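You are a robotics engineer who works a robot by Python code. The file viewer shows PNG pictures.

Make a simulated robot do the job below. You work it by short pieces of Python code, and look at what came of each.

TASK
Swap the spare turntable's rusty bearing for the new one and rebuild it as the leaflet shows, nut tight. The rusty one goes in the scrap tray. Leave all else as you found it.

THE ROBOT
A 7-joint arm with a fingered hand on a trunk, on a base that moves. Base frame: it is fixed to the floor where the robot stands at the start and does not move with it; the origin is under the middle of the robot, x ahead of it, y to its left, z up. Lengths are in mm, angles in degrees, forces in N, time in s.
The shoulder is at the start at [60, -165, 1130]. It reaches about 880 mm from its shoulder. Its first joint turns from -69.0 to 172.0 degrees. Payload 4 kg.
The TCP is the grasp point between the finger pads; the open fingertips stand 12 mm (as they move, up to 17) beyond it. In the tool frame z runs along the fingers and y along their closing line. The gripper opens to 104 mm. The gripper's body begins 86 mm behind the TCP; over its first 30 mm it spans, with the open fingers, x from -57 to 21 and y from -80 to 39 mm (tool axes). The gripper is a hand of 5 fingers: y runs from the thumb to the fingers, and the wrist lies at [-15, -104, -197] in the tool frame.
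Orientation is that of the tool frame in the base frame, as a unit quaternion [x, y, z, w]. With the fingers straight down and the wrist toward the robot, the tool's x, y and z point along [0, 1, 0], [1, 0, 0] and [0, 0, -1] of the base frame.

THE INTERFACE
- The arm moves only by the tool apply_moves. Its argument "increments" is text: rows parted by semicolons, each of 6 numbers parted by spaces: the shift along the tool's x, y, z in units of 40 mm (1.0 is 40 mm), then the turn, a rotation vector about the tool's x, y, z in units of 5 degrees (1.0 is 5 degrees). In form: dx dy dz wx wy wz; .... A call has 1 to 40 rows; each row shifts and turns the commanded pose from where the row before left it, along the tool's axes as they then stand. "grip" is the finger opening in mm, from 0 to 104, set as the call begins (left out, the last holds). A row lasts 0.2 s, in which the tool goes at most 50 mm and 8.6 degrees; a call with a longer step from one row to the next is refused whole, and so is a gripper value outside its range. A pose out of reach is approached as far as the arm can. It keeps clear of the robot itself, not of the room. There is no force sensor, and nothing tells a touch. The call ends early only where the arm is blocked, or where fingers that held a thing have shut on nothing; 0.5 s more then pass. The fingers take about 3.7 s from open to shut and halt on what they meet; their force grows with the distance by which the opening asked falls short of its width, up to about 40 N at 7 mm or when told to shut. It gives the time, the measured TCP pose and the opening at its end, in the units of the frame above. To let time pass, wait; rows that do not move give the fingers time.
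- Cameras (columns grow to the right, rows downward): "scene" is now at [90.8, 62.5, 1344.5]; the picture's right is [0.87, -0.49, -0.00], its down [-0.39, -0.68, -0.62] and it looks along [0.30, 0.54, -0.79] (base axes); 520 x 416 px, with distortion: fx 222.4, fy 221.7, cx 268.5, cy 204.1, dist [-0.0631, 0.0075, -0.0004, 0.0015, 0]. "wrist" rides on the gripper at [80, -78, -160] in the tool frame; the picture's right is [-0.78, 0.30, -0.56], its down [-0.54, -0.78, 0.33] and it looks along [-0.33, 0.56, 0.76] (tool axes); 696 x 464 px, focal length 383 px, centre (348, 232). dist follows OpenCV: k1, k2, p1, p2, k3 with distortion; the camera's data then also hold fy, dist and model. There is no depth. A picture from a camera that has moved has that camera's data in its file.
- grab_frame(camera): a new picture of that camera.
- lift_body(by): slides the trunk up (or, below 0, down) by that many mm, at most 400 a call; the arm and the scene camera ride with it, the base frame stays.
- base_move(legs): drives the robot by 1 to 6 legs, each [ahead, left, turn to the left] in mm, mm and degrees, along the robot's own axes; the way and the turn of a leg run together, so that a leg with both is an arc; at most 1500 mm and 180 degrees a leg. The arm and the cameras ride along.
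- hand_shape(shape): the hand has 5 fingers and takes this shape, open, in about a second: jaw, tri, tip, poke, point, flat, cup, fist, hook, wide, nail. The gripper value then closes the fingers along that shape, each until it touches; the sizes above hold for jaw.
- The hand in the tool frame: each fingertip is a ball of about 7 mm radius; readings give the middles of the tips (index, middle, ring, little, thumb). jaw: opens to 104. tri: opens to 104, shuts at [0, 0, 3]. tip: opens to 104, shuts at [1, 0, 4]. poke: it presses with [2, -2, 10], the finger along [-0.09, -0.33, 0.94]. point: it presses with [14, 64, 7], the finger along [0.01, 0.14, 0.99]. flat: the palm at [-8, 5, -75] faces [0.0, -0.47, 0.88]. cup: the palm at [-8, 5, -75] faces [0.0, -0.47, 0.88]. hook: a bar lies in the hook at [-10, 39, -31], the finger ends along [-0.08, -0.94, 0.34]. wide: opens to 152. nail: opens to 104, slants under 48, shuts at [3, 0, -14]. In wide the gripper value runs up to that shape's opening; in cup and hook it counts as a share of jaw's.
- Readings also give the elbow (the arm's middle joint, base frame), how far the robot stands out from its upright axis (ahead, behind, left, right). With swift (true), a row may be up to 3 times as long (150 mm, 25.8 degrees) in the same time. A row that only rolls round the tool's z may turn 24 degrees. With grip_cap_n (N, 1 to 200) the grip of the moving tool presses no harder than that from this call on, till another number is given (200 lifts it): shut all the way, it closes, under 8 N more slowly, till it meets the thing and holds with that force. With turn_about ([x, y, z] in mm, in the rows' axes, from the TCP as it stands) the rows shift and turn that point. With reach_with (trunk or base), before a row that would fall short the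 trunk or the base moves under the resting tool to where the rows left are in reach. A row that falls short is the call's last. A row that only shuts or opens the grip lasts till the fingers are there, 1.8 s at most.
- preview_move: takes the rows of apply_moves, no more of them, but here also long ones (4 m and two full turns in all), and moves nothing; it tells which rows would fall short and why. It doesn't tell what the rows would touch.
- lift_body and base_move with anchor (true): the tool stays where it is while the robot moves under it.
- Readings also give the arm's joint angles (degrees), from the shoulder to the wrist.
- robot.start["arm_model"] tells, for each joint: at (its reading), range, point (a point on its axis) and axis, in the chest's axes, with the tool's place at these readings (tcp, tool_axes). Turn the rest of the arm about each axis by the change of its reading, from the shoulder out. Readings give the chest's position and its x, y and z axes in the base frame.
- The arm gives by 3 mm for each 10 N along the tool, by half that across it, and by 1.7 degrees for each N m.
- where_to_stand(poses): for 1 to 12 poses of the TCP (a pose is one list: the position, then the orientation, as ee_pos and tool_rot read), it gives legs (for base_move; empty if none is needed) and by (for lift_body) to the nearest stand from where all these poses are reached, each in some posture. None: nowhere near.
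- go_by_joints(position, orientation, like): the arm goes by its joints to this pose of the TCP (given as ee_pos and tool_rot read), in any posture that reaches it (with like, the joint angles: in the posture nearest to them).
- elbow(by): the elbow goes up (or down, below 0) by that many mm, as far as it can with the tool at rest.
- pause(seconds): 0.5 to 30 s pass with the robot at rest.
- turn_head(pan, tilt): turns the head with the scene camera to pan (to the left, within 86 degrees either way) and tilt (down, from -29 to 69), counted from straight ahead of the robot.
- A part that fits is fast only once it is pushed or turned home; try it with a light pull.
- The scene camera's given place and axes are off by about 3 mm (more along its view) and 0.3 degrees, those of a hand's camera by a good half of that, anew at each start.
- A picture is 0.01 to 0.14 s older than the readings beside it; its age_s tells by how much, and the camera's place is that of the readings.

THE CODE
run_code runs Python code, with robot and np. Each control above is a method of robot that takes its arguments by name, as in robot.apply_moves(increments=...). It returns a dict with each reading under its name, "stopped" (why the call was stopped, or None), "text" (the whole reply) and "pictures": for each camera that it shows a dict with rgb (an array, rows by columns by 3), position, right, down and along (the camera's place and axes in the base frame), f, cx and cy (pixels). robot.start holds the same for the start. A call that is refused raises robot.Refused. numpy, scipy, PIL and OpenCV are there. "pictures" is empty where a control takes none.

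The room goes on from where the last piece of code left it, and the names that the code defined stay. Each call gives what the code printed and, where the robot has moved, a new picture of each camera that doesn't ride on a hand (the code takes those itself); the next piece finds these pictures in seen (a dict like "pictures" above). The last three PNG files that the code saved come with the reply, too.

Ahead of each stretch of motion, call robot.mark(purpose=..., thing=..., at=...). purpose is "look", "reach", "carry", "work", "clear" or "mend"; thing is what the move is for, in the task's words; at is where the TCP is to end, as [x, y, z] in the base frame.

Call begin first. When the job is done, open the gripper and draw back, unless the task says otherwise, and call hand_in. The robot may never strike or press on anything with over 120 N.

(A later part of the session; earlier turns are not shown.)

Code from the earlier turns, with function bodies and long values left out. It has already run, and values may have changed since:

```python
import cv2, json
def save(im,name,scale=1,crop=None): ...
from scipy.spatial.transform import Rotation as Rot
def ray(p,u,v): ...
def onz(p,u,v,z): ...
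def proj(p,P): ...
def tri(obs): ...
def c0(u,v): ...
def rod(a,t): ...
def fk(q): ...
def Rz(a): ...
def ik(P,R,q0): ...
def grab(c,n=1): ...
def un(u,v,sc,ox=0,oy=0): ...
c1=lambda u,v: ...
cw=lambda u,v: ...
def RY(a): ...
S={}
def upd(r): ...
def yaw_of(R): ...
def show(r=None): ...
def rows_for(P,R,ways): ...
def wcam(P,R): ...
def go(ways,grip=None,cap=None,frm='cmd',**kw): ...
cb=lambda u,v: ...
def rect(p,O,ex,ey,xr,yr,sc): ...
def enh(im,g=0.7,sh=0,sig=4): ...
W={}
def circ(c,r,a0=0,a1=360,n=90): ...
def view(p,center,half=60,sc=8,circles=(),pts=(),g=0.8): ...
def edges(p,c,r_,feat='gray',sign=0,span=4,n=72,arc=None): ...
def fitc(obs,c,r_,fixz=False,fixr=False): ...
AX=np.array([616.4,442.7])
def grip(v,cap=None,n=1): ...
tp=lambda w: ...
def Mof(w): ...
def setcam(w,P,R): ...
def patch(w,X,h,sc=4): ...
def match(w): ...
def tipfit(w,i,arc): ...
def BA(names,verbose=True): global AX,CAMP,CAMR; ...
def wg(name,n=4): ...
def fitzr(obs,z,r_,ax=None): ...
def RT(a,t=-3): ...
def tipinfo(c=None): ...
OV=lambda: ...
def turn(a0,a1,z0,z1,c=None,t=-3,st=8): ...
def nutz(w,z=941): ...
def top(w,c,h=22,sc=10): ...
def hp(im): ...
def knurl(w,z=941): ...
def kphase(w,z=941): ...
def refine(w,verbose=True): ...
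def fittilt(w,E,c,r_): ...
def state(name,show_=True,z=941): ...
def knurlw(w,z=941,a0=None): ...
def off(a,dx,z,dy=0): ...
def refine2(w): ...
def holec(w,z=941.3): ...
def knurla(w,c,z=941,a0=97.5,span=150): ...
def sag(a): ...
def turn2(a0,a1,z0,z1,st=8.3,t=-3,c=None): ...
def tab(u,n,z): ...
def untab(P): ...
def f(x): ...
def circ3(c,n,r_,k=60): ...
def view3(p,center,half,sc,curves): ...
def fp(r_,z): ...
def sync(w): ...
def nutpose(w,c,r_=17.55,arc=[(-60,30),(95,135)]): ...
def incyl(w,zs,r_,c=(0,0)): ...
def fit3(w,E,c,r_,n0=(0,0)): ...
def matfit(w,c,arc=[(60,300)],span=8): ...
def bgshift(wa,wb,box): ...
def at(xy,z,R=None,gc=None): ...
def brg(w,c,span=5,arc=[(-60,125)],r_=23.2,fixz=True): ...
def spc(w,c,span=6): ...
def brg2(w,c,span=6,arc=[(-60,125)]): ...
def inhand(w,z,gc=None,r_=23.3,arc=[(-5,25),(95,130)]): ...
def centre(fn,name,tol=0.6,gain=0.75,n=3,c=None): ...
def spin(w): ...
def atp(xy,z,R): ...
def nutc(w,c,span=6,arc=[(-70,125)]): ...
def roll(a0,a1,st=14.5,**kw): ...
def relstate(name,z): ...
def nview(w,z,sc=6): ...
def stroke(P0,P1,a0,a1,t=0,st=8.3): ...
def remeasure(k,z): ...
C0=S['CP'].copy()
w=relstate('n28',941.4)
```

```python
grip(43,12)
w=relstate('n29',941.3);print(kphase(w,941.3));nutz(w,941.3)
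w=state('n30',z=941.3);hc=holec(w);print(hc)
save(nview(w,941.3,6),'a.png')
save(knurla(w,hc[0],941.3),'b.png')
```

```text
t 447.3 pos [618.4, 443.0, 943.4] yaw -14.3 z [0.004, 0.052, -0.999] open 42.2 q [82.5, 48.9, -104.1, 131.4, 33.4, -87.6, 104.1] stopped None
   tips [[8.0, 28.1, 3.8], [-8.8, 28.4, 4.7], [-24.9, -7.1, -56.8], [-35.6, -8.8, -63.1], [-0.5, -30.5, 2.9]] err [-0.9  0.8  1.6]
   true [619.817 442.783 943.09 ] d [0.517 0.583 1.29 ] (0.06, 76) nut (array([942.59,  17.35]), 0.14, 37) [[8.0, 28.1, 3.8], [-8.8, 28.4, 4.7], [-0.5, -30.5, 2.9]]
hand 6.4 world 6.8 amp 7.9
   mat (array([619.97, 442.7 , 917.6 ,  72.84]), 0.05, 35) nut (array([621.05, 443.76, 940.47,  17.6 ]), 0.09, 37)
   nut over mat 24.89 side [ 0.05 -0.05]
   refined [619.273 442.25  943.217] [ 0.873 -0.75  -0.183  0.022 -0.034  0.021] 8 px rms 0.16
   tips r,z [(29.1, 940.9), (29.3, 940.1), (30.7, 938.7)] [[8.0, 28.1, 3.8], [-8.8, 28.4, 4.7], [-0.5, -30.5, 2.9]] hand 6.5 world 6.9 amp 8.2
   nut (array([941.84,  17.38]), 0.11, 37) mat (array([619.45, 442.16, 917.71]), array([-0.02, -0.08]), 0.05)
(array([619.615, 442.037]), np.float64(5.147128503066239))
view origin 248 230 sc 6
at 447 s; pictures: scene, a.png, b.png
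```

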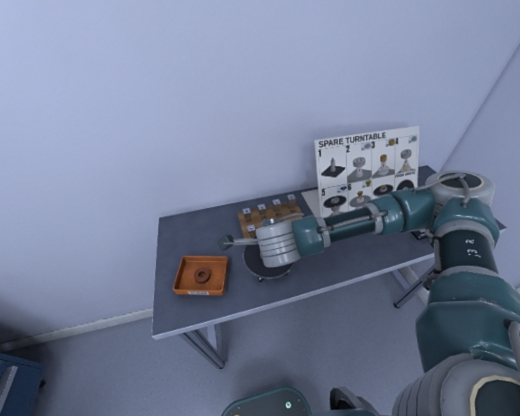

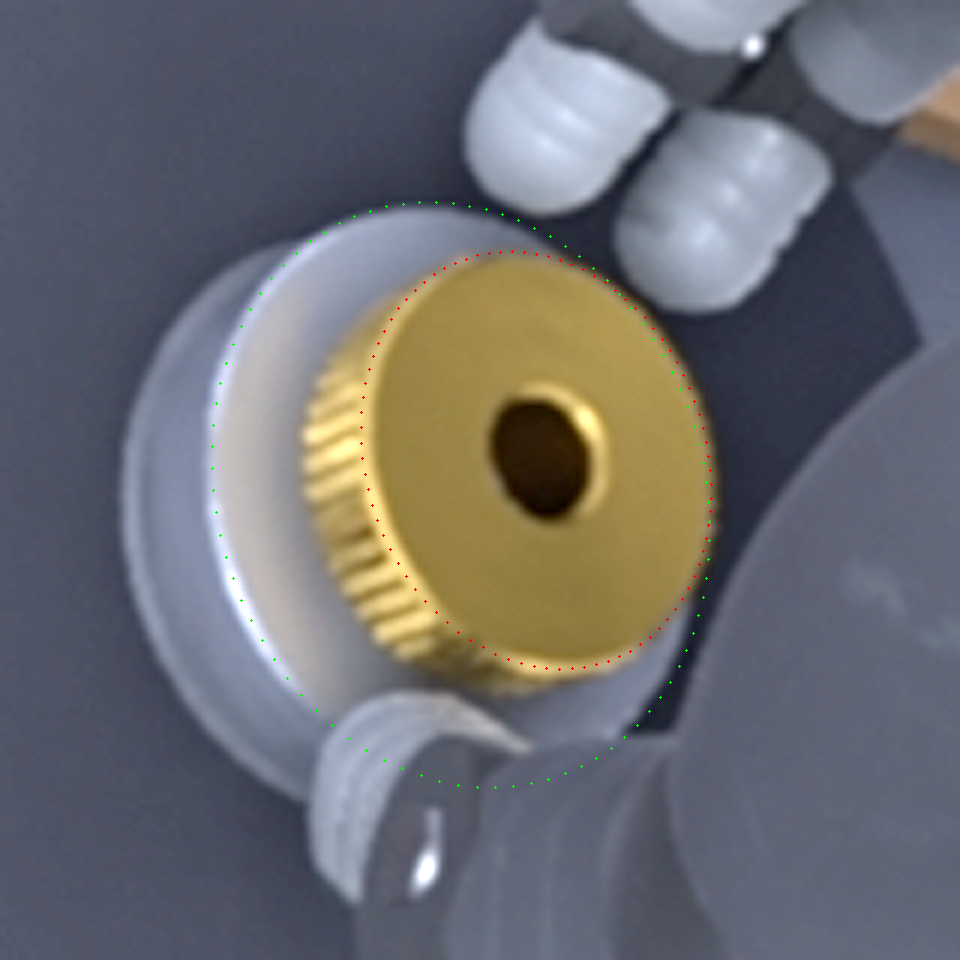

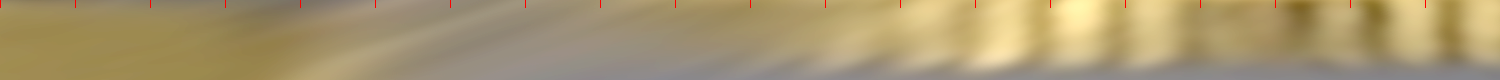

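```python
for k in ['w4','w5','w7','w15','w17','w18','w19','w20','w21','w24','w25','w28','w29','w31','w34','w35','n30']:
    w_=dict(W[k]);setcam(w_,w_['P'],w_['R']);refine(w_,False)
    h,r_=holec(w_);o=w_['position'];u=h-o[:2];L=np.linalg.norm(u);u/=L
    print(k,'yaw %.0f'%np.degrees(np.arctan2(w_['Rt'][1,1],w_['Rt'][0,1])-np.pi/2),h,round(r_,2),'z if on axis %.2f'%(941.3+((h-AX)@u)/L*(o[2]-941.3)),'side %.2f'%np.cross(u,h-AX))
for k,z in [('n9',947),('n10',947),('n13',945.7),('n16',944.5),('n19',943.3),('n22',942.2),('n23',942.2),('n28',941.3)]:
    w_=dict(W[k]);setcam(w_,w_['P'],w_['R']);refine(w_,False)
    h,r_=holec(w_,z);o=w_['position'];u=h-o[:2];L=np.linalg.norm(u);u/=L
    print(k,'yaw %.0f'%np.degrees(np.arctan2(w_['Rt'][1,1],w_['Rt'][0,1])-np.pi/2),h,round(r_,2),'z if on axis %.2f'%(z+((h-AX)@u)/L*(o[2]-z)),'side %.2f'%np.cross(u,h-AX))
```

```text
w4 yaw -65 [619.338 442.681] 5.04 z if on axis 940.34 side -0.22
w5 yaw -65 [619.505 442.613] 5.11 z if on axis 940.77 side -0.22
w7 yaw -65 [619.044 442.717] 5.18 z if on axis 940.09 side -0.28
w15 yaw -60 [619.305 442.7  ] 5.14 z if on axis 940.51 side -0.13
w17 yaw -35 [619.548 442.229] 5.14 z if on axis 940.67 side -0.38
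w18 yaw -25 [619.497 442.091] 5.19 z if on axis 940.45 side -0.41
w19 yaw -25 [619.559 441.928] 5.1 z if on axis 940.45 side -0.58
w20 yaw -1 [619.869 441.982] 5.09 z if on axis 940.54 side -0.46
w21 yaw -39 [619.508 442.239] 5.15 z if on axis 940.67 side -0.40
w24 yaw -34 [619.522 442.262] 5.11 z if on axis 940.63 side -0.33
w25 yaw -45 [619.229 442.193] 5.15 z if on axis 940.24 side -0.46
w28 yaw -45 [619.32  442.368] 5.16 z if on axis 940.47 side -0.31
w29 yaw -45 [619.332 442.291] 5.21 z if on axis 940.48 side -0.39
w31 yaw -17 [619.639 442.063] 5.14 z if on axis 940.52 side -0.40
w34 yaw -47 [619.356 442.356] 5.19 z if on axis 940.54 side -0.35
w35 yaw -31 [619.535 442.121] 5.1 z if on axis 940.57 side -0.44
n30 yaw 0 [619.615 442.037] 5.15 z if on axis 940.38 side -0.23
n9 yaw -53 [619.509 442.559] 5.13 z if on axis 946.45 side -0.20
n10 yaw -53 [619.245 442.522] 5.05 z if on axis 946.09 side -0.28
n13 yaw -53 [619.56  442.559] 5.11 z if on axis 945.22 side -0.19
n16 yaw -54 [619.489 442.489] 5.12 z if on axis 943.93 side -0.27
n19 yaw -54 [619.584 442.476] 5.12 z if on axis 942.87 side -0.27
n22 yaw -54 [619.562 442.31 ] 5.14 z if on axis 941.79 side -0.43
n23 yaw -54 [619.389 442.408] 5.11 z if on axis 941.54 side -0.35
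n28 yaw 0 [619.875 441.783] 5.14 z if on axis 940.36 side -0.58
at 447 s; pictures: none, as the robot has not moved
```

```python
go([(S['CP']+[.3,0,-.8],RT(-13.75,-3),1)])
w=state('n31',z=941.2)
if 941.3<w['Pt'][2]<942.7 and np.linalg.norm(w['Pt'][:2]-[619.7,442.2])<1.3:
    grip(0,12);w=state('n32',z=941.2)
save(nview(w,941.2,6),'a.png')
```

```text
t 448.0 pos [619.8, 442.3, 941.9] yaw -14.3 z [0.004, 0.052, -0.999] open 42.2 q [82.4, 49.0, -104.1, 131.3, 33.3, -87.4, 104.0] stopped None
   err [0.2 0.1 0.9] [-0.02 -0.24 -0.51]
   refined [620.107 442.31  942.488] [ 0.307  0.01   0.588  0.011 -0.026  0.027] 7 px rms 0.14
   tips r,z [(28.9, 940.1), (29.6, 939.3), (30.7, 938.0)] [[8.0, 28.1, 3.8], [-8.8, 28.4, 4.7], [-0.5, -30.5, 2.9]] hand 6.7 world 7.0 amp 8.3
   nut (array([941.88,  17.32]), 0.24, 37) mat (array([619.51, 441.79, 917.9 ]), array([ 0.08, -0.04]), 0.05)
t 449.5 pos [619.5, 441.8, 942.4] yaw -14.2 z [0.006, 0.05, -0.999] open 27.6 q [82.4, 49.0, -104.1, 131.3, 33.5, -87.4, 103.9] stopped None
   tips [[9.3, 19.5, 3.7], [-9.1, 20.5, 4.0], [-25.3, -7.1, -60.1], [-36.1, -8.0, -66.1], [0.5, -24.2, 3.3]] err [-0.1 -0.4  1.4]
   refined [619.575 441.895 942.861] [0.075 0.095 0.461 0.022 0.028 0.04 ] 7 px rms 0.13
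   tips r,z [(21.2, 940.1), (21.7, 939.9), (24.8, 938.3)] [[9.3, 19.5, 3.7], [-9.1, 20.5, 4.0], [0.5, -24.2, 3.3]] hand 5.4 world 5.8 amp 8.6
   nut (array([941.32,  17.46]), 0.4, 37) mat (array([619.36, 441.89, 917.86]), array([ 0.05, -0.1 ]), 0.04)
view origin 248 229 sc 6
at 450 s; pictures: scene, a.png
```

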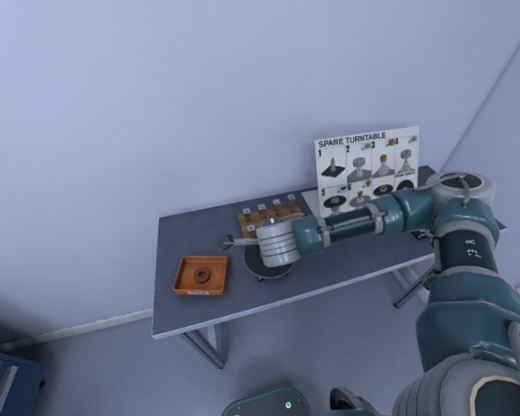

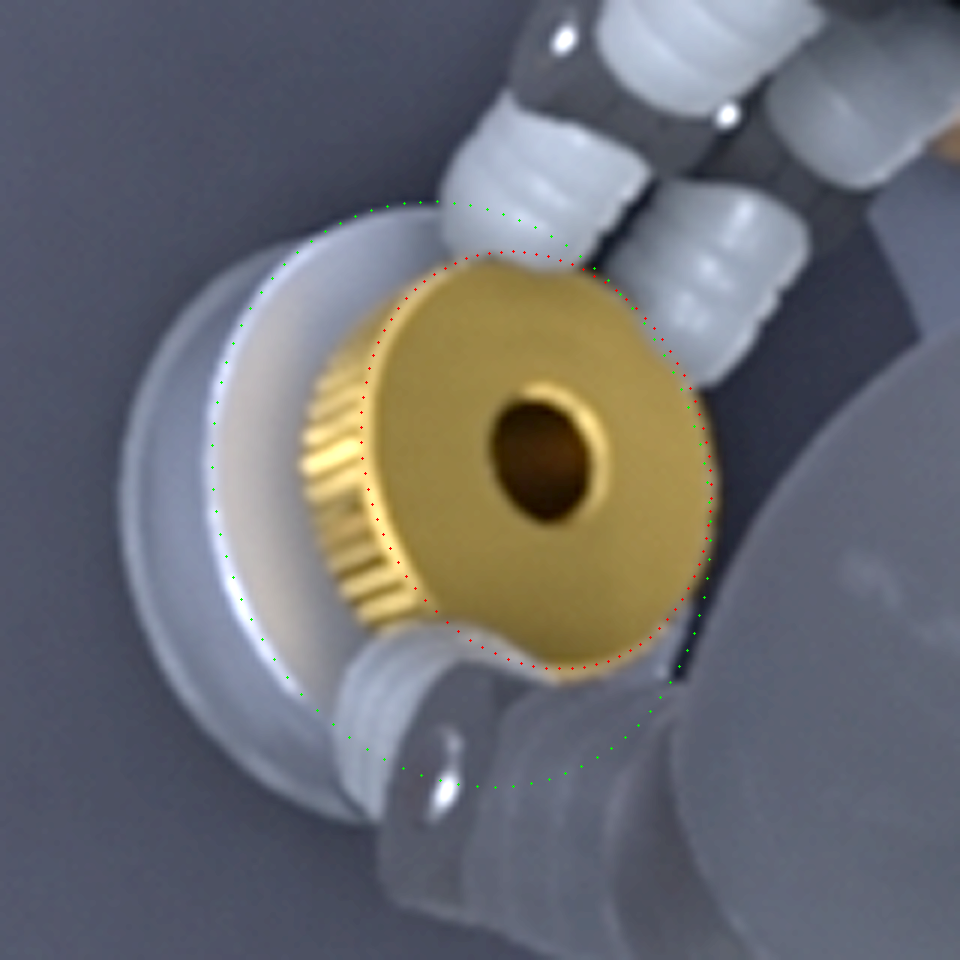

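```python
def ks(w):
    h=holec(w)[0];im=knurla(w,h,941.3,a0=165,span=105);return cv2.resize(im,None,fx=1,fy=1.5)
go([(S['CP']+[0,0,-.8],RT(-13.75,-3),.4)],grip=0,cap=26)
w=state('n33',z=941.2)
C0=S['CP'].copy()
go(stroke(C0,C0+[0,.1,0],-13.75,-25,t=-3,st=4))
w=state('n34',z=941.2)
save(np.hstack([nview(W['n33'],941.2,4),nview(w,941.2,4)]),'a.png')
save(np.vstack([ks(W[k]) for k in ['n30','n31','n32','n33','n34']]),'b.png')
```

```text
t 450.4 pos [619.3, 441.9, 942.3] yaw -14.4 z [0.004, 0.05, -0.999] open 24.2 q [82.3, 48.9, -104.0, 131.2, 33.4, -87.4, 104.0] stopped None
   err [-0.3 -0.3  2.1] [-0.13 -0.24 -0.63]
   refined [619.825 441.7   942.684] [ 0.525 -0.2    0.384  0.015 -0.025  0.033] 7 px rms 0.13
   tips r,z [(20.9, 939.9), (21.6, 939.8), (24.4, 938.2)] [[9.3, 19.5, 3.7], [-9.1, 20.5, 4.0], [-0.3, -23.6, 3.3]] hand 5.4 world 5.6 amp 8.8
   nut (array([941.4 ,  17.43]), 0.51, 37) mat (array([619.39, 442.26, 917.96]), array([ 0.07, -0.14]), 0.04)
t 451.6 pos [617.8, 443.9, 942.0] yaw -25.2 z [0.015, 0.051, -0.999] open 22.9 q [81.3, 44.5, -102.6, 129.3, 36.3, -96.3, 113.6] stopped None
   err [-1.8  1.6  1.8] [-0.03 -0.3  -0.17]
   refined [618.308 442.323 942.523] [ 0.508 -1.577  0.523  0.019  0.015  0.005] 8 px rms 0.12
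   tips r,z [(20.8, 939.4), (21.0, 939.5), (22.9, 939.1)] [[8.9, 18.5, 4.1], [-8.4, 20.3, 4.1], [-3.9, -22.3, 2.3]] hand 5.7 world 2.7 amp 0.9
   nut (array([941.87,  17.35]), 0.34, 37) mat (array([619.25, 442.6 , 917.85]), array([-0.18, -0.11]), 0.05)
view origin 248 228 sc 4
view origin 250 230 sc 4
at 452 s; pictures: scene, a.png, b.png
```

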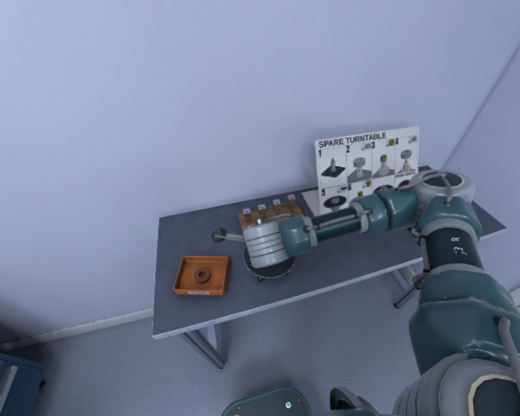

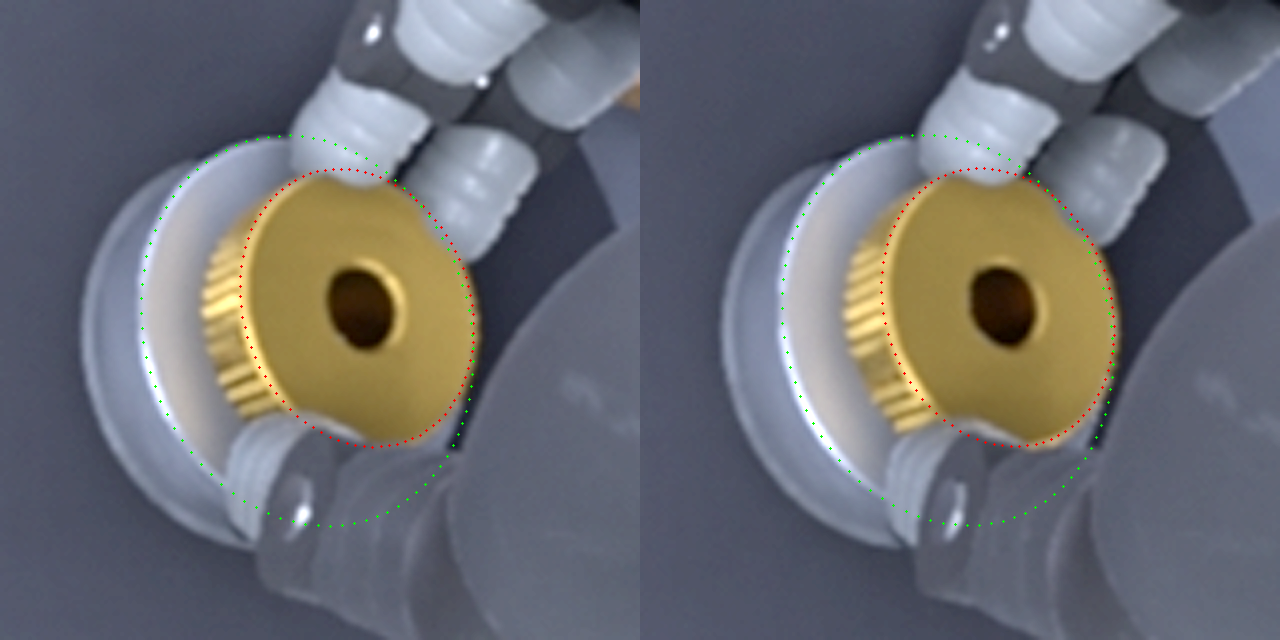

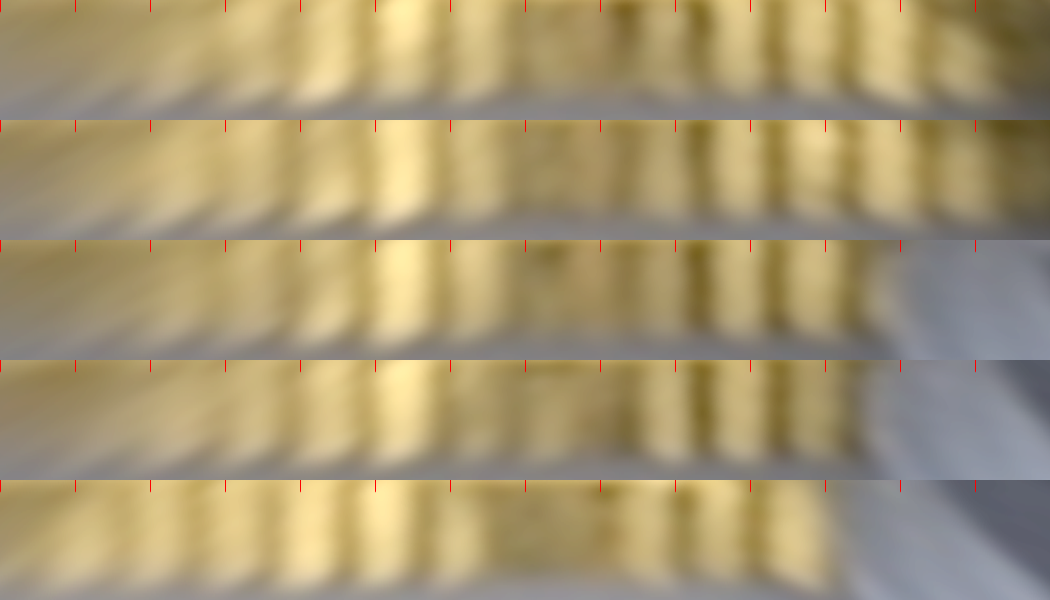

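```python
C0=S['CP'].copy()
go(stroke(C0,C0+[.3,0,0],-25,-35,t=-3,st=4))
w=state('n35',z=941.2)
save(np.hstack([nview(W['n34'],941.2,4),nview(w,941.2,4)]),'a.png')
save(np.vstack([ks(W[k]) for k in ['n30','n33','n34','n35']]),'b.png')
```

```text
t 452.5 pos [618.0, 444.0, 942.0] yaw -35.0 z [0.021, 0.047, -0.999] open 22.9 q [79.5, 41.3, -100.1, 127.0, 39.5, -103.5, 121.1] stopped None
   err [-1.9  1.7  1.8] [-0.11 -0.14  0.  ]
   refined [618.509 442.474 942.37 ] [ 0.509 -1.526  0.37   0.025 -0.044  0.122] 10 px rms 0.10
   tips r,z [(20.7, 939.2), (21.2, 939.1), (23.5, 937.9)] [[8.9, 18.5, 4.1], [-9.3, 20.1, 4.4], [-3.2, -22.9, 3.3]] hand 6.2 world 0.8 amp 1.8
   nut (array([941.46,  17.45]), 0.42, 37) mat (array([619.17, 442.66, 917.74]), array([-0.05, -0.06]), 0.05)
view origin 250 230 sc 4
view origin 250 229 sc 4
at 453 s; pictures: scene, a.png, b.png
```

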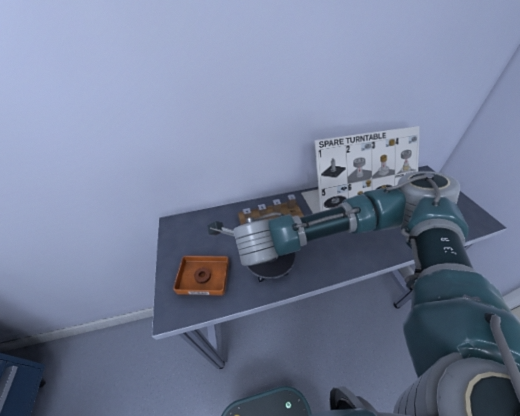

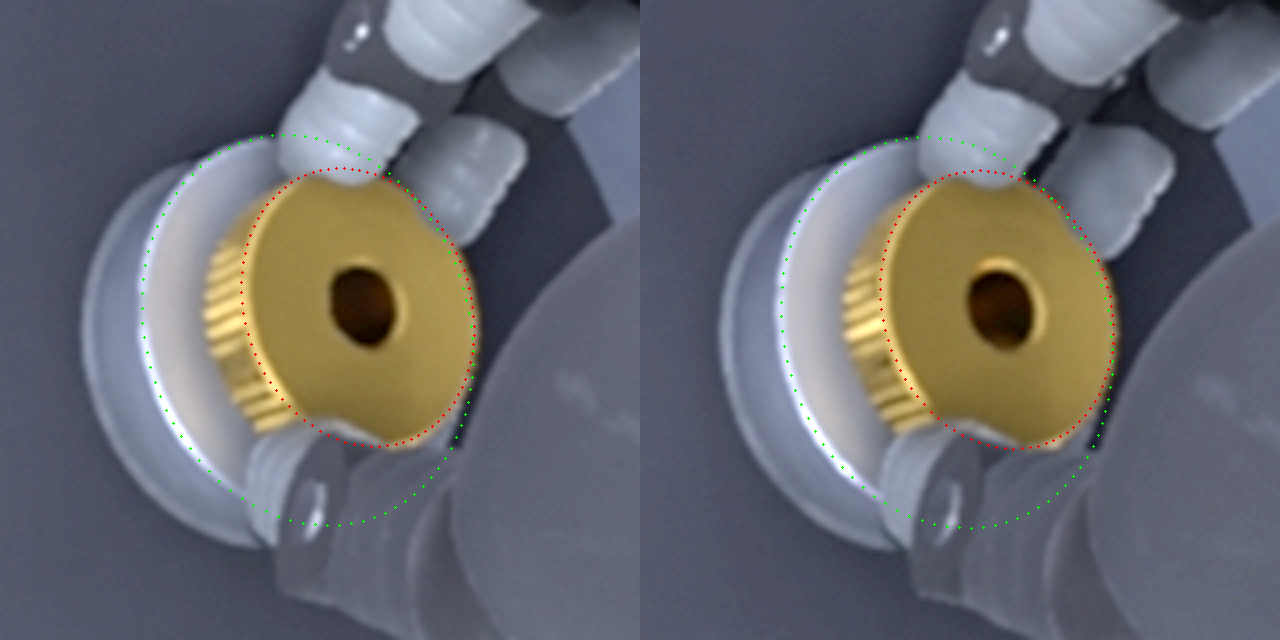

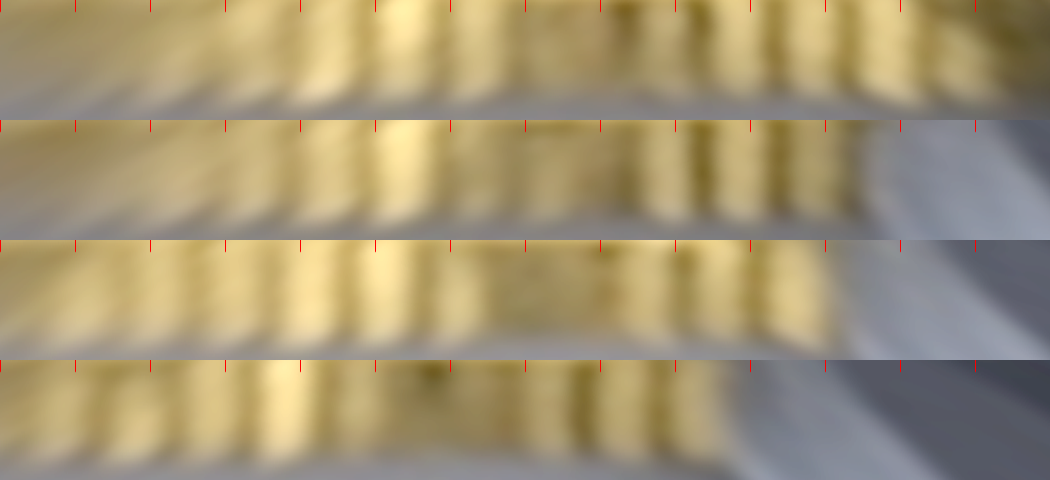

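```python
C0=S['CP'].copy()
go(stroke(C0,C0+[.1,0,0],-35,-46.25,t=-3,st=4))
w=state('n36',z=941.2)
save(np.hstack([nview(W['n35'],941.2,4),nview(w,941.2,4)]),'a.png')
save(np.vstack([ks(W[k]) for k in ['n33','n34','n35','n36']]),'b.png')
```

```text
t 453.6 pos [619.2, 441.6, 942.7] yaw -46.1 z [0.026, 0.042, -0.999] open 23.0 q [79.1, 37.8, -99.0, 123.5, 44.5, -109.4, 130.7] stopped None
   err [-0.8 -0.7  2.5] [-0.13  0.05  0.18]
   refined [619.016 442.485 942.575] [-0.184  0.885 -0.125  0.047  0.001  0.231] 12 px rms 0.10
   tips r,z [(20.6, 940.0), (21.2, 939.5), (23.5, 938.1)] [[10.8, 17.6, 3.5], [-11.1, 18.9, 4.0], [-3.2, -22.9, 3.3]] hand 0.6 world 6.6 amp 1.7
   nut (array([941.74,  17.37]), 0.48, 37) mat (array([619.27, 442.7 , 917.95]), array([-0.08,  0.01]), 0.04)
view origin 250 229 sc 4
view origin 249 229 sc 4
at 454 s; pictures: scene, a.png, b.png
```

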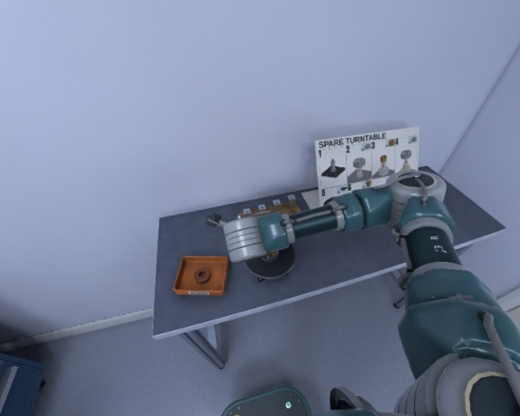

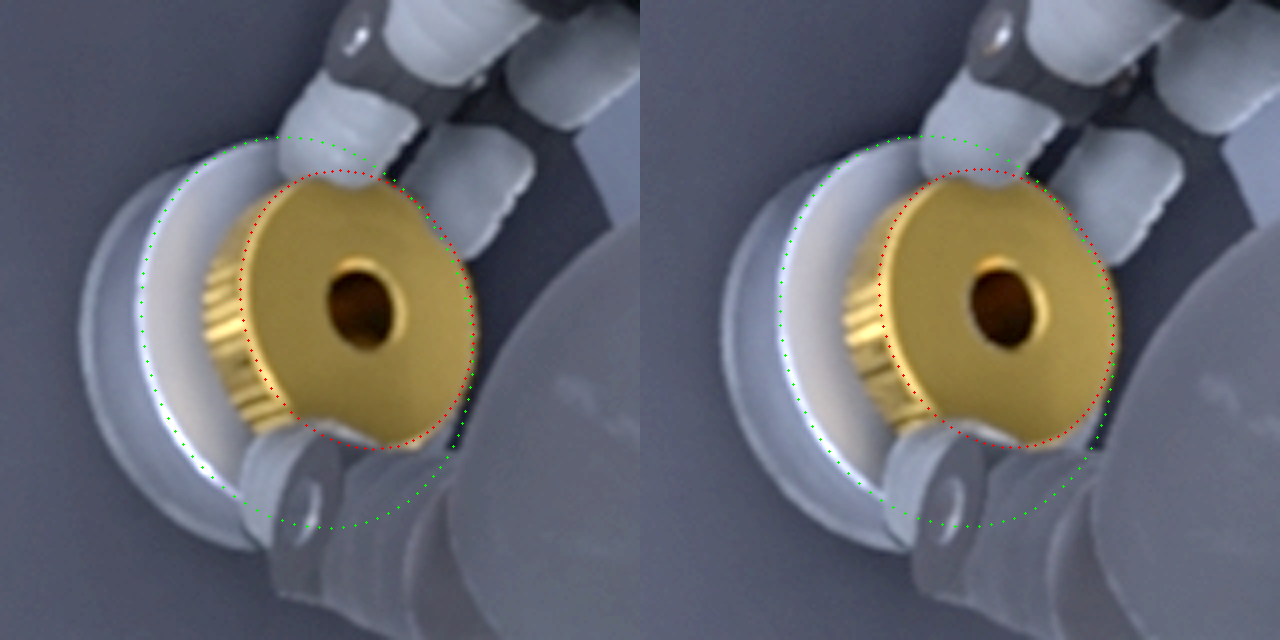

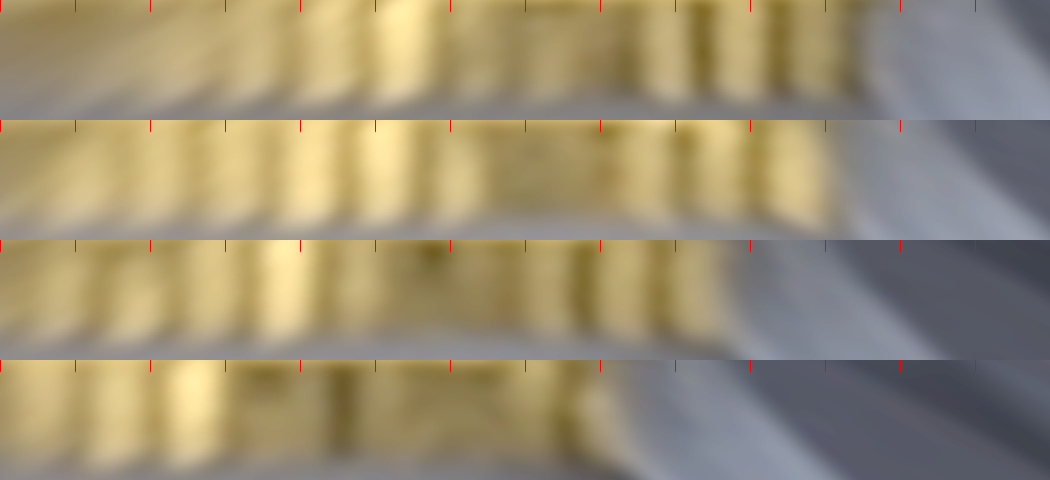

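```python
C0=S['CP'].copy()
go(stroke(C0,C0+[0,0,-.2],-46.25,-52,t=-3,st=3))
w=state('n37',z=941.2)
def ks(w,a0=135):
    h=holec(w)[0];im=knurla(w,h,941.3,a0=a0,span=120);return cv2.resize(im,None,fx=1,fy=1.5)
save(np.hstack([nview(W['n36'],941.2,4),nview(w,941.2,4)]),'a.png')
save(np.vstack([ks(W[k]) for k in ['n34','n35','n36','n37']]),'b.png')
```

```text
t 454.4 pos [619.5, 441.5, 942.5] yaw -51.9 z [0.031, 0.042, -0.999] open 22.3 q [80.9, 35.7, -100.5, 121.4, 48.8, -110.9, 136.9] stopped None
   err [-0.5 -0.8  2.5] [0.04 0.03 0.06]
   refined [619.355 442.514 942.029] [-0.145  1.014 -0.471 -0.071  0.051  0.225] 12 px rms 0.08
   tips r,z [(21.4, 939.0), (21.5, 939.9), (23.7, 937.8)] [[10.7, 18.6, 4.0], [-10.9, 19.1, 3.1], [-4.6, -23.0, 3.1]] hand 4.1 world 4.3 amp 5.4
   nut (array([941.55,  17.33]), 0.38, 37) mat (array([619.33, 442.79, 917.54]), array([-0.18, -0.07]), 0.04)
view origin 249 229 sc 4
view origin 248 229 sc 4
at 454 s; pictures: scene, a.png, b.png
```

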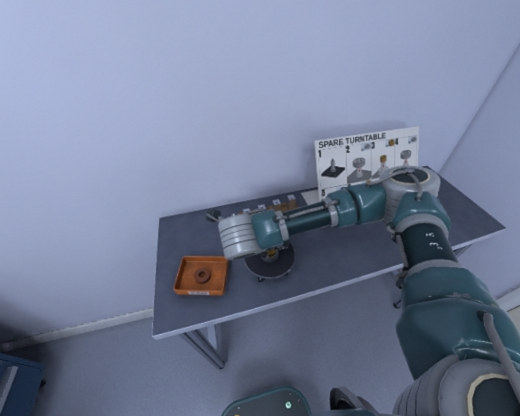

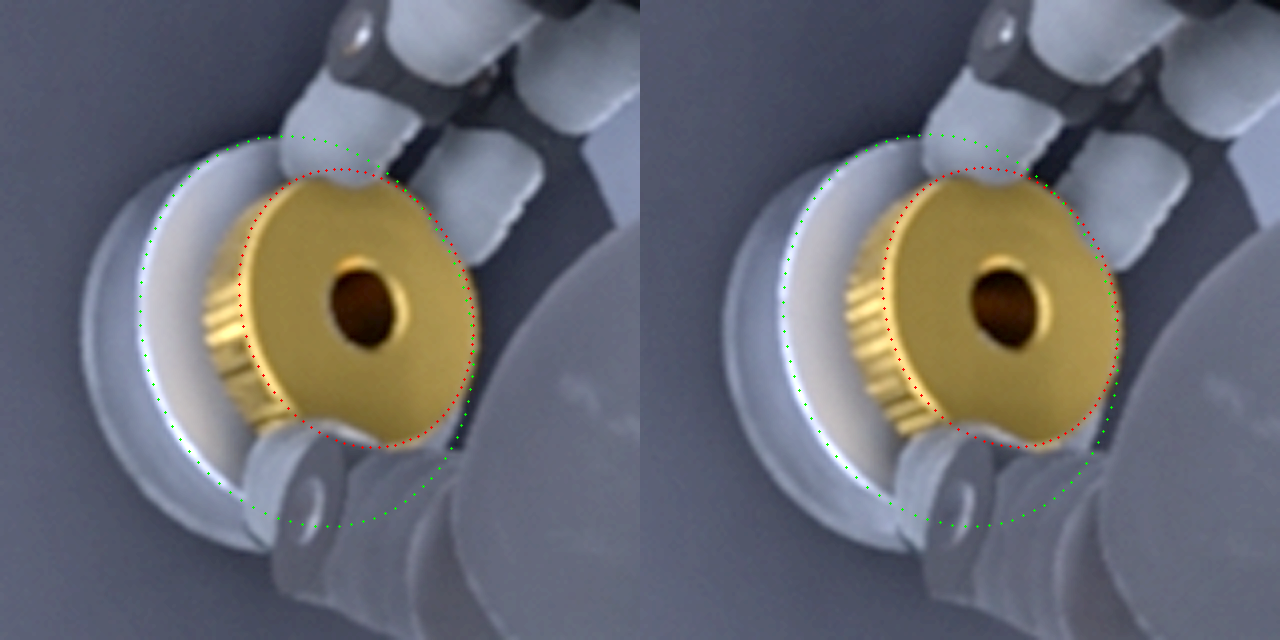

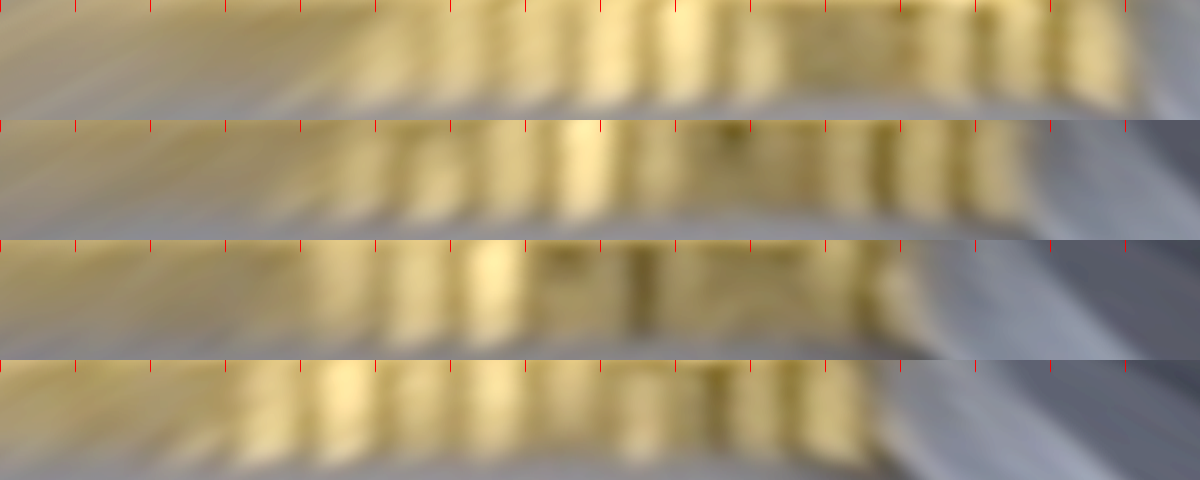

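```python
for k in ['w7','w8','w9','w10','w11','w12','w13','w14','w15','w16','w17','w18','w19','w20','w21','w22','w23','w24','w25','w28','w29','w30','w31','w33','w34','w35','w36','w37','n30','n31','n32','n33','n34','n35','n36','n37']:
    w_=dict(W[k]);setcam(w_,w_['P'],w_['R']);refine(w_,False)
    try:
        print(k,'yaw %.1f'%(np.degrees(np.arctan2(w_['Rt'][1,1],w_['Rt'][0,1])-np.pi/2)-14.6),'lag %.2f'%np.degrees(Rot.from_matrix(w_['Rt']@w_['CR'].T).as_rotvec()[2]),w_['Pt'].round(1),w_['tips'][[0,1,4]].tolist() if 'tips' in w_ else '')
    except Exception as e: print(k,e)
ims=[]
for k in ['w5','w15','w16','w17','w18','w20','w21','w23','w24','w28','w29','w31','w34','w35']:
    w_=dict(W[k]);setcam(w_,w_['P'],w_['R']);refine(w_,False);ims.append(knurla(w_,holec(w_)[0],941.3,a0=120,span=135))
save(np.vstack(ims),'a.png')
```

```text
w7 yaw -79.9 lag 0.14 [619.3 441.  941.7] [[9.5, 29.6, 3.5], [-8.2, 31.0, 3.8], [-0.1, -31.4, 3.2]]
w8 yaw -79.8 lag 0.17 [619.2 441.4 942.7] [[8.1, 21.7, 4.1], [-9.2, 24.6, 4.7], [0.8, -21.9, 2.5]]
w9 yaw 10.0 lag 0.02 [615.8 447.3 945.3] [[8.4, 13.2, 4.0], [-8.2, 14.6, 2.8], [6.9, 7.4, -6.2]]
w10 yaw 10.1 lag 0.10 [619.2 440.4 943.3] [[9.6, 31.7, 3.8], [-8.7, 32.4, 3.6], [0.3, -31.9, 2.0]]
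w11 yaw 10.1 lag 0.11 [619.5 442.9 940.4] [[9.3, 21.3, 3.5], [-9.3, 25.2, 3.8], [0.3, -23.9, 1.2]]
w12 yaw -280.5 lag -0.53 [619.8 443.9 940.8] [[9.2, 22.0, 3.5], [-9.9, 24.2, 2.9], [2.1, -23.8, 1.4]]
w13 yaw -135.1 lag -0.11 [618.5 441.4 940.6] [[9.2, 22.0, 3.5], [-9.6, 24.3, 3.3], [2.1, -23.8, 1.4]]
w14 yaw -189.8 lag 0.22 [618.7 444.3 941.1] [[9.0, 28.7, 4.3], [-9.4, 27.5, 4.1], [0.0, -29.6, 2.1]]
w15 yaw -74.9 lag 0.10 [619.4 442.7 940.9] [[8.9, 27.6, 4.1], [-9.4, 27.5, 4.1], [0.1, -28.4, 3.4]]
w16 yaw -74.8 lag 0.22 [621.5 442.7 940.9] [[9.4, 20.4, 3.7], [-9.2, 22.3, 4.6], [-0.4, -26.0, 2.8]]
w17 yaw -49.4 lag -0.35 [621.  443.5 941.9] [[9.1, 18.8, 3.9], [-8.9, 21.7, 4.1], [1.1, -25.3, 2.4]]
w18 yaw -39.9 lag -0.38 [621.4 443.2 941.8] [[9.1, 18.8, 3.9], [-10.4, 21.3, 3.7], [2.8, -25.4, 3.4]]
w19 yaw -39.5 lag 0.02 [619.9 442.8 941.6] [[7.2, 20.1, 4.7], [-17.1, 19.7, 3.5], [2.0, -24.1, 2.8]]
w20 yaw -15.5 lag -0.51 [621.2 442.8 941.9] [[6.9, 20.6, 5.0], [-16.6, 18.5, 3.1], [6.2, -24.2, 2.6]]
w21 yaw -54.0 lag 0.55 [618.8 443.7 941.7] [[8.5, 20.1, 5.0], [-17.9, 19.9, 3.4], [-4.7, -24.3, 1.7]]
w22 yaw -72.0 lag 0.03 [619.8 442.7 942.6] [[7.7, 26.6, 3.5], [-8.1, 25.8, 3.6], [1.6, -28.0, 2.9]]
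w23 yaw -71.9 lag 0.13 [619.4 442.5 942.4] [[7.7, 21.6, 4.7], [-9.3, 20.9, 3.8], [-0.3, -22.7, 3.4]]
w24 yaw -48.3 lag -0.80 [620.9 442.2 943. ] [[8.8, 18.6, 2.8], [-9.8, 17.1, 2.7], [8.5, -22.9, 2.7]]
w25 yaw -59.9 lag 0.12 [625.8 438.6 943. ] [[9.4, 28.2, 4.0], [-9.0, 28.8, 4.4], [0.2, -28.8, 2.4]]
w28 yaw -59.9 lag 0.15 [620.4 443.1 942.2] [[9.4, 28.8, 3.8], [-8.2, 29.3, 4.5], [-0.1, -30.0, 2.8]]
w29 yaw -59.8 lag 0.25 [619.8 442.7 943.2] [[9.0, 19.3, 4.1], [-8.6, 18.6, 3.8], [-1.3, -22.8, 3.1]]
w30 yaw -31.1 lag -0.10 [625.1 441.8 943. ] [[9.0, 19.3, 4.1], [-8.9, 14.2, 2.9], [11.7, -22.6, 2.8]]
w31 yaw -31.2 lag -0.16 [621.1 442.2 942.8] [[9.0, 19.3, 4.1], [-8.9, 14.2, 2.9], [11.7, -22.6, 2.8]]
w33 yaw -75.1 lag -0.09 [618.6 440.9 958.2] [[8.7, 30.5, 4.2], [-7.9, 31.4, 3.6], [-0.4, -32.7, 2.3]]
w34 yaw -62.1 lag -0.07 [620.3 442.8 942.2] [[8.2, 27.9, 4.4], [-9.1, 27.7, 4.0], [-0.2, -29.2, 2.9]]
w35 yaw -45.3 lag -0.33 [620.6 442.  942.5] [[9.1, 19.1, 4.0], [-10.0, 18.8, 2.7], [1.9, -22.8, 2.6]]
w36 yaw -4.9 lag 0.11 [619.6 442.1 942.7] [[9.1, 19.1, 4.0], [-8.6, 19.0, 4.0], [-0.2, -22.7, 3.4]]
w37 yaw -250.2 lag -0.18 [619.1 442.4 942.8] [[9.2, 20.3, 3.8], [-9.0, 20.0, 3.6], [-0.2, -22.7, 3.4]]
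n30 yaw -14.2 lag -0.49 [619.3 442.2 943.2] [[8.0, 28.1, 3.8], [-8.8, 28.4, 4.7], [-0.5, -30.5, 2.9]]
n31 yaw -14.2 lag -0.49 [620.1 442.3 942.5] [[8.0, 28.1, 3.8], [-8.8, 28.4, 4.7], [-0.5, -30.5, 2.9]]
n32 yaw -14.2 lag -0.48 [619.6 441.9 942.9] [[9.3, 19.5, 3.7], [-9.1, 20.5, 4.0], [0.5, -24.2, 3.3]]
n33 yaw -14.3 lag -0.59 [619.8 441.7 942.7] [[9.3, 19.5, 3.7], [-9.1, 20.5, 4.0], [-0.3, -23.6, 3.3]]
n34 yaw -25.2 lag -0.17 [618.3 442.3 942.5] [[8.9, 18.5, 4.1], [-8.4, 20.3, 4.1], [-3.9, -22.3, 2.3]]
n35 yaw -34.9 lag 0.12 [618.5 442.5 942.4] [[8.9, 18.5, 4.1], [-9.3, 20.1, 4.4], [-3.2, -22.9, 3.3]]
n36 yaw -45.8 lag 0.41 [619.  442.5 942.6] [[10.8, 17.6, 3.5], [-11.1, 18.9, 4.0], [-3.2, -22.9, 3.3]]
n37 yaw -51.7 lag 0.28 [619.4 442.5 942. ] [[10.7, 18.6, 4.0], [-10.9, 19.1, 3.1], [-4.6, -23.0, 3.1]]
at 454 s; pictures: a.png
```

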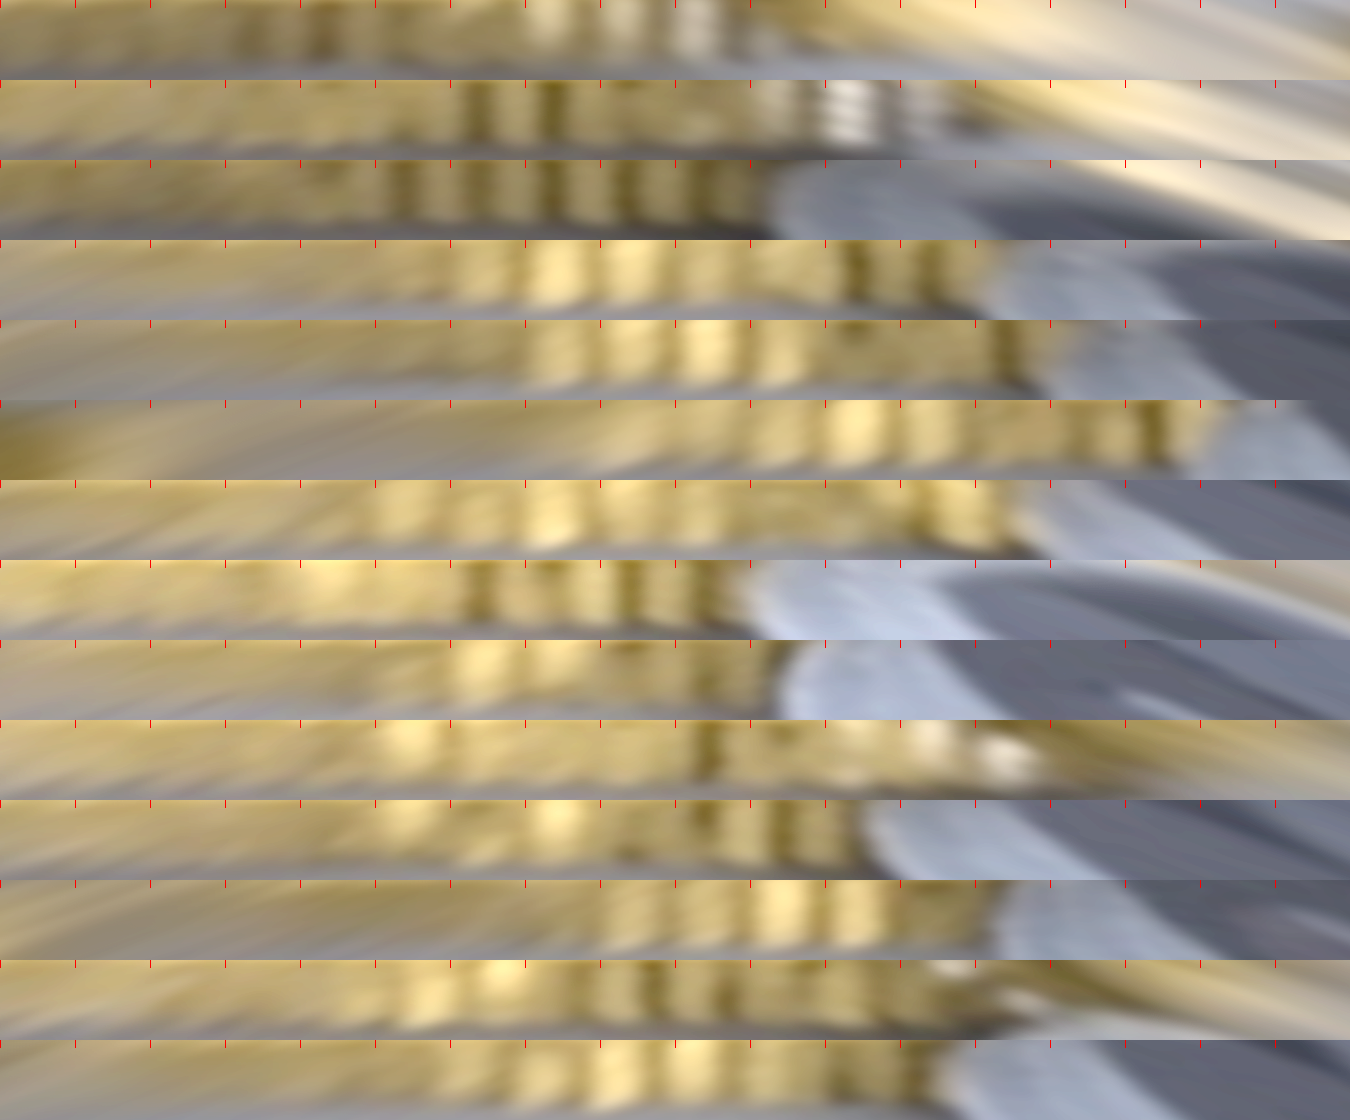

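```python
C0=S['CP'].copy()
go(stroke(C0,C0+[-.2,.1,0],-52,-58,t=-3,st=1.5),grip=0,cap=35)
w=state('n38',z=941.2)
print('lag %.2f'%np.degrees(Rot.from_matrix(w['Rt']@w['CR'].T).as_rotvec()[2]))
save(np.hstack([nview(W['n37'],941.2,4),nview(w,941.2,4)]),'a.png')
save(np.vstack([ks(W[k]) for k in ['n35','n36','n37','n38']]),'b.png')
```

```text
t 455.6 pos [625.3, 436.8, 942.7] yaw -58.0 z [0.044, 0.03, -0.999] open 22.2 q [86.4, 33.1, -106.5, 119.4, 56.4, -109.5, 145.2] stopped None
   err [ 5.5 -5.6  2.7] [-0.47 -0.47 -0.05]
   refined [624.768 437.654 941.983] [-0.532  0.854 -0.717 -0.017  0.115 -0.   ] 11 px rms 0.09
   tips r,z [(21.2, 939.5), (21.8, 940.0), (23.5, 938.1)] [[4.6, 21.2, 3.5], [-10.2, 13.6, 2.8], [-0.4, -22.1, 2.8]] hand 2.8 world 4.4 amp 3.3
   nut (array([940.59,  17.68]), 0.34, 38) mat (array([619.48, 442.91, 917.7 ]), array([ 0.16, -0.04]), 0.04)
lag -0.05
view origin 248 229 sc 4
view origin 237 222 sc 4
at 456 s; pictures: scene, a.png, b.png
```

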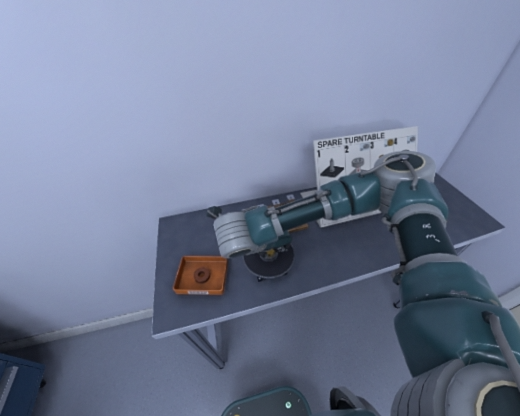

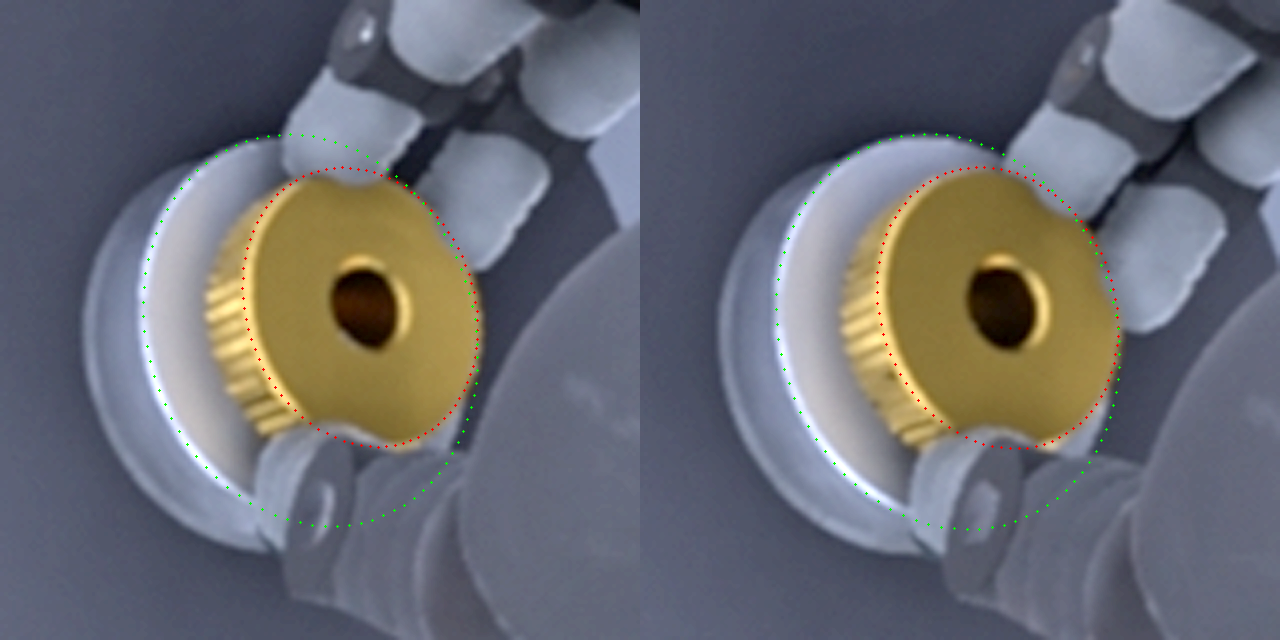

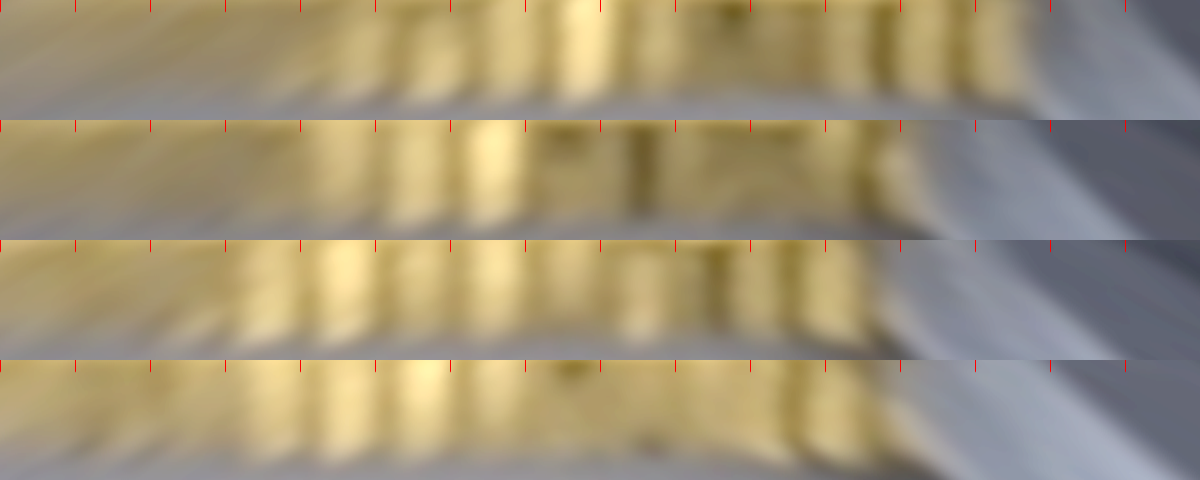

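```python
grip(46,12)
w=state('n39',z=941.2)
print('lag %.2f'%np.degrees(Rot.from_matrix(w['Rt']@w['CR'].T).as_rotvec()[2]))
h,r_=holec(w);o=w['position'];u=h-o[:2];L=np.linalg.norm(u);u/=L;print(h,'z if on axis %.2f'%(941.3+((h-AX)@u)/L*(o[2]-941.3)))
save(np.hstack([nview(W['n38'],941.2,4),nview(w,941.2,4)]),'a.png')
save(np.vstack([ks(W[k]) for k in ['n36','n37','n38','n39']]),'b.png')
```

```text
t 457.1 pos [620.5, 442.7, 940.5] yaw -58.7 z [0.035, 0.04, -0.999] open 47.3 q [86.4, 32.8, -106.4, 119.1, 56.1, -109.6, 145.9] stopped None
   tips [[9.1, 30.1, 4.1], [-8.7, 31.0, 2.6], [-24.9, -6.5, -57.6], [-36.7, -8.1, -63.2], [0.5, -31.3, 2.7]] err [0.7 0.3 0.5]
   refined [620.262 442.813 941.249] [-0.238  0.113  0.749  0.01  -0.056  0.132] 11 px rms 0.07
   tips r,z [(31.9, 938.8), (32.6, 940.3), (30.8, 936.9)] [[9.1, 30.1, 4.1], [-8.7, 31.0, 2.6], [0.5, -31.3, 2.7]] hand 0.6 world 1.5 amp 3.1
   nut (array([941.67,  17.38]), 0.13, 37) mat (array([619.33, 442.7 , 917.55]), array([ 0.08, -0.08]), 0.04)
lag -0.51
[619.304 442.16 ] z if on axis 940.43
view origin 237 222 sc 4
view origin 248 229 sc 4
at 457 s; pictures: scene, a.png, b.png
```

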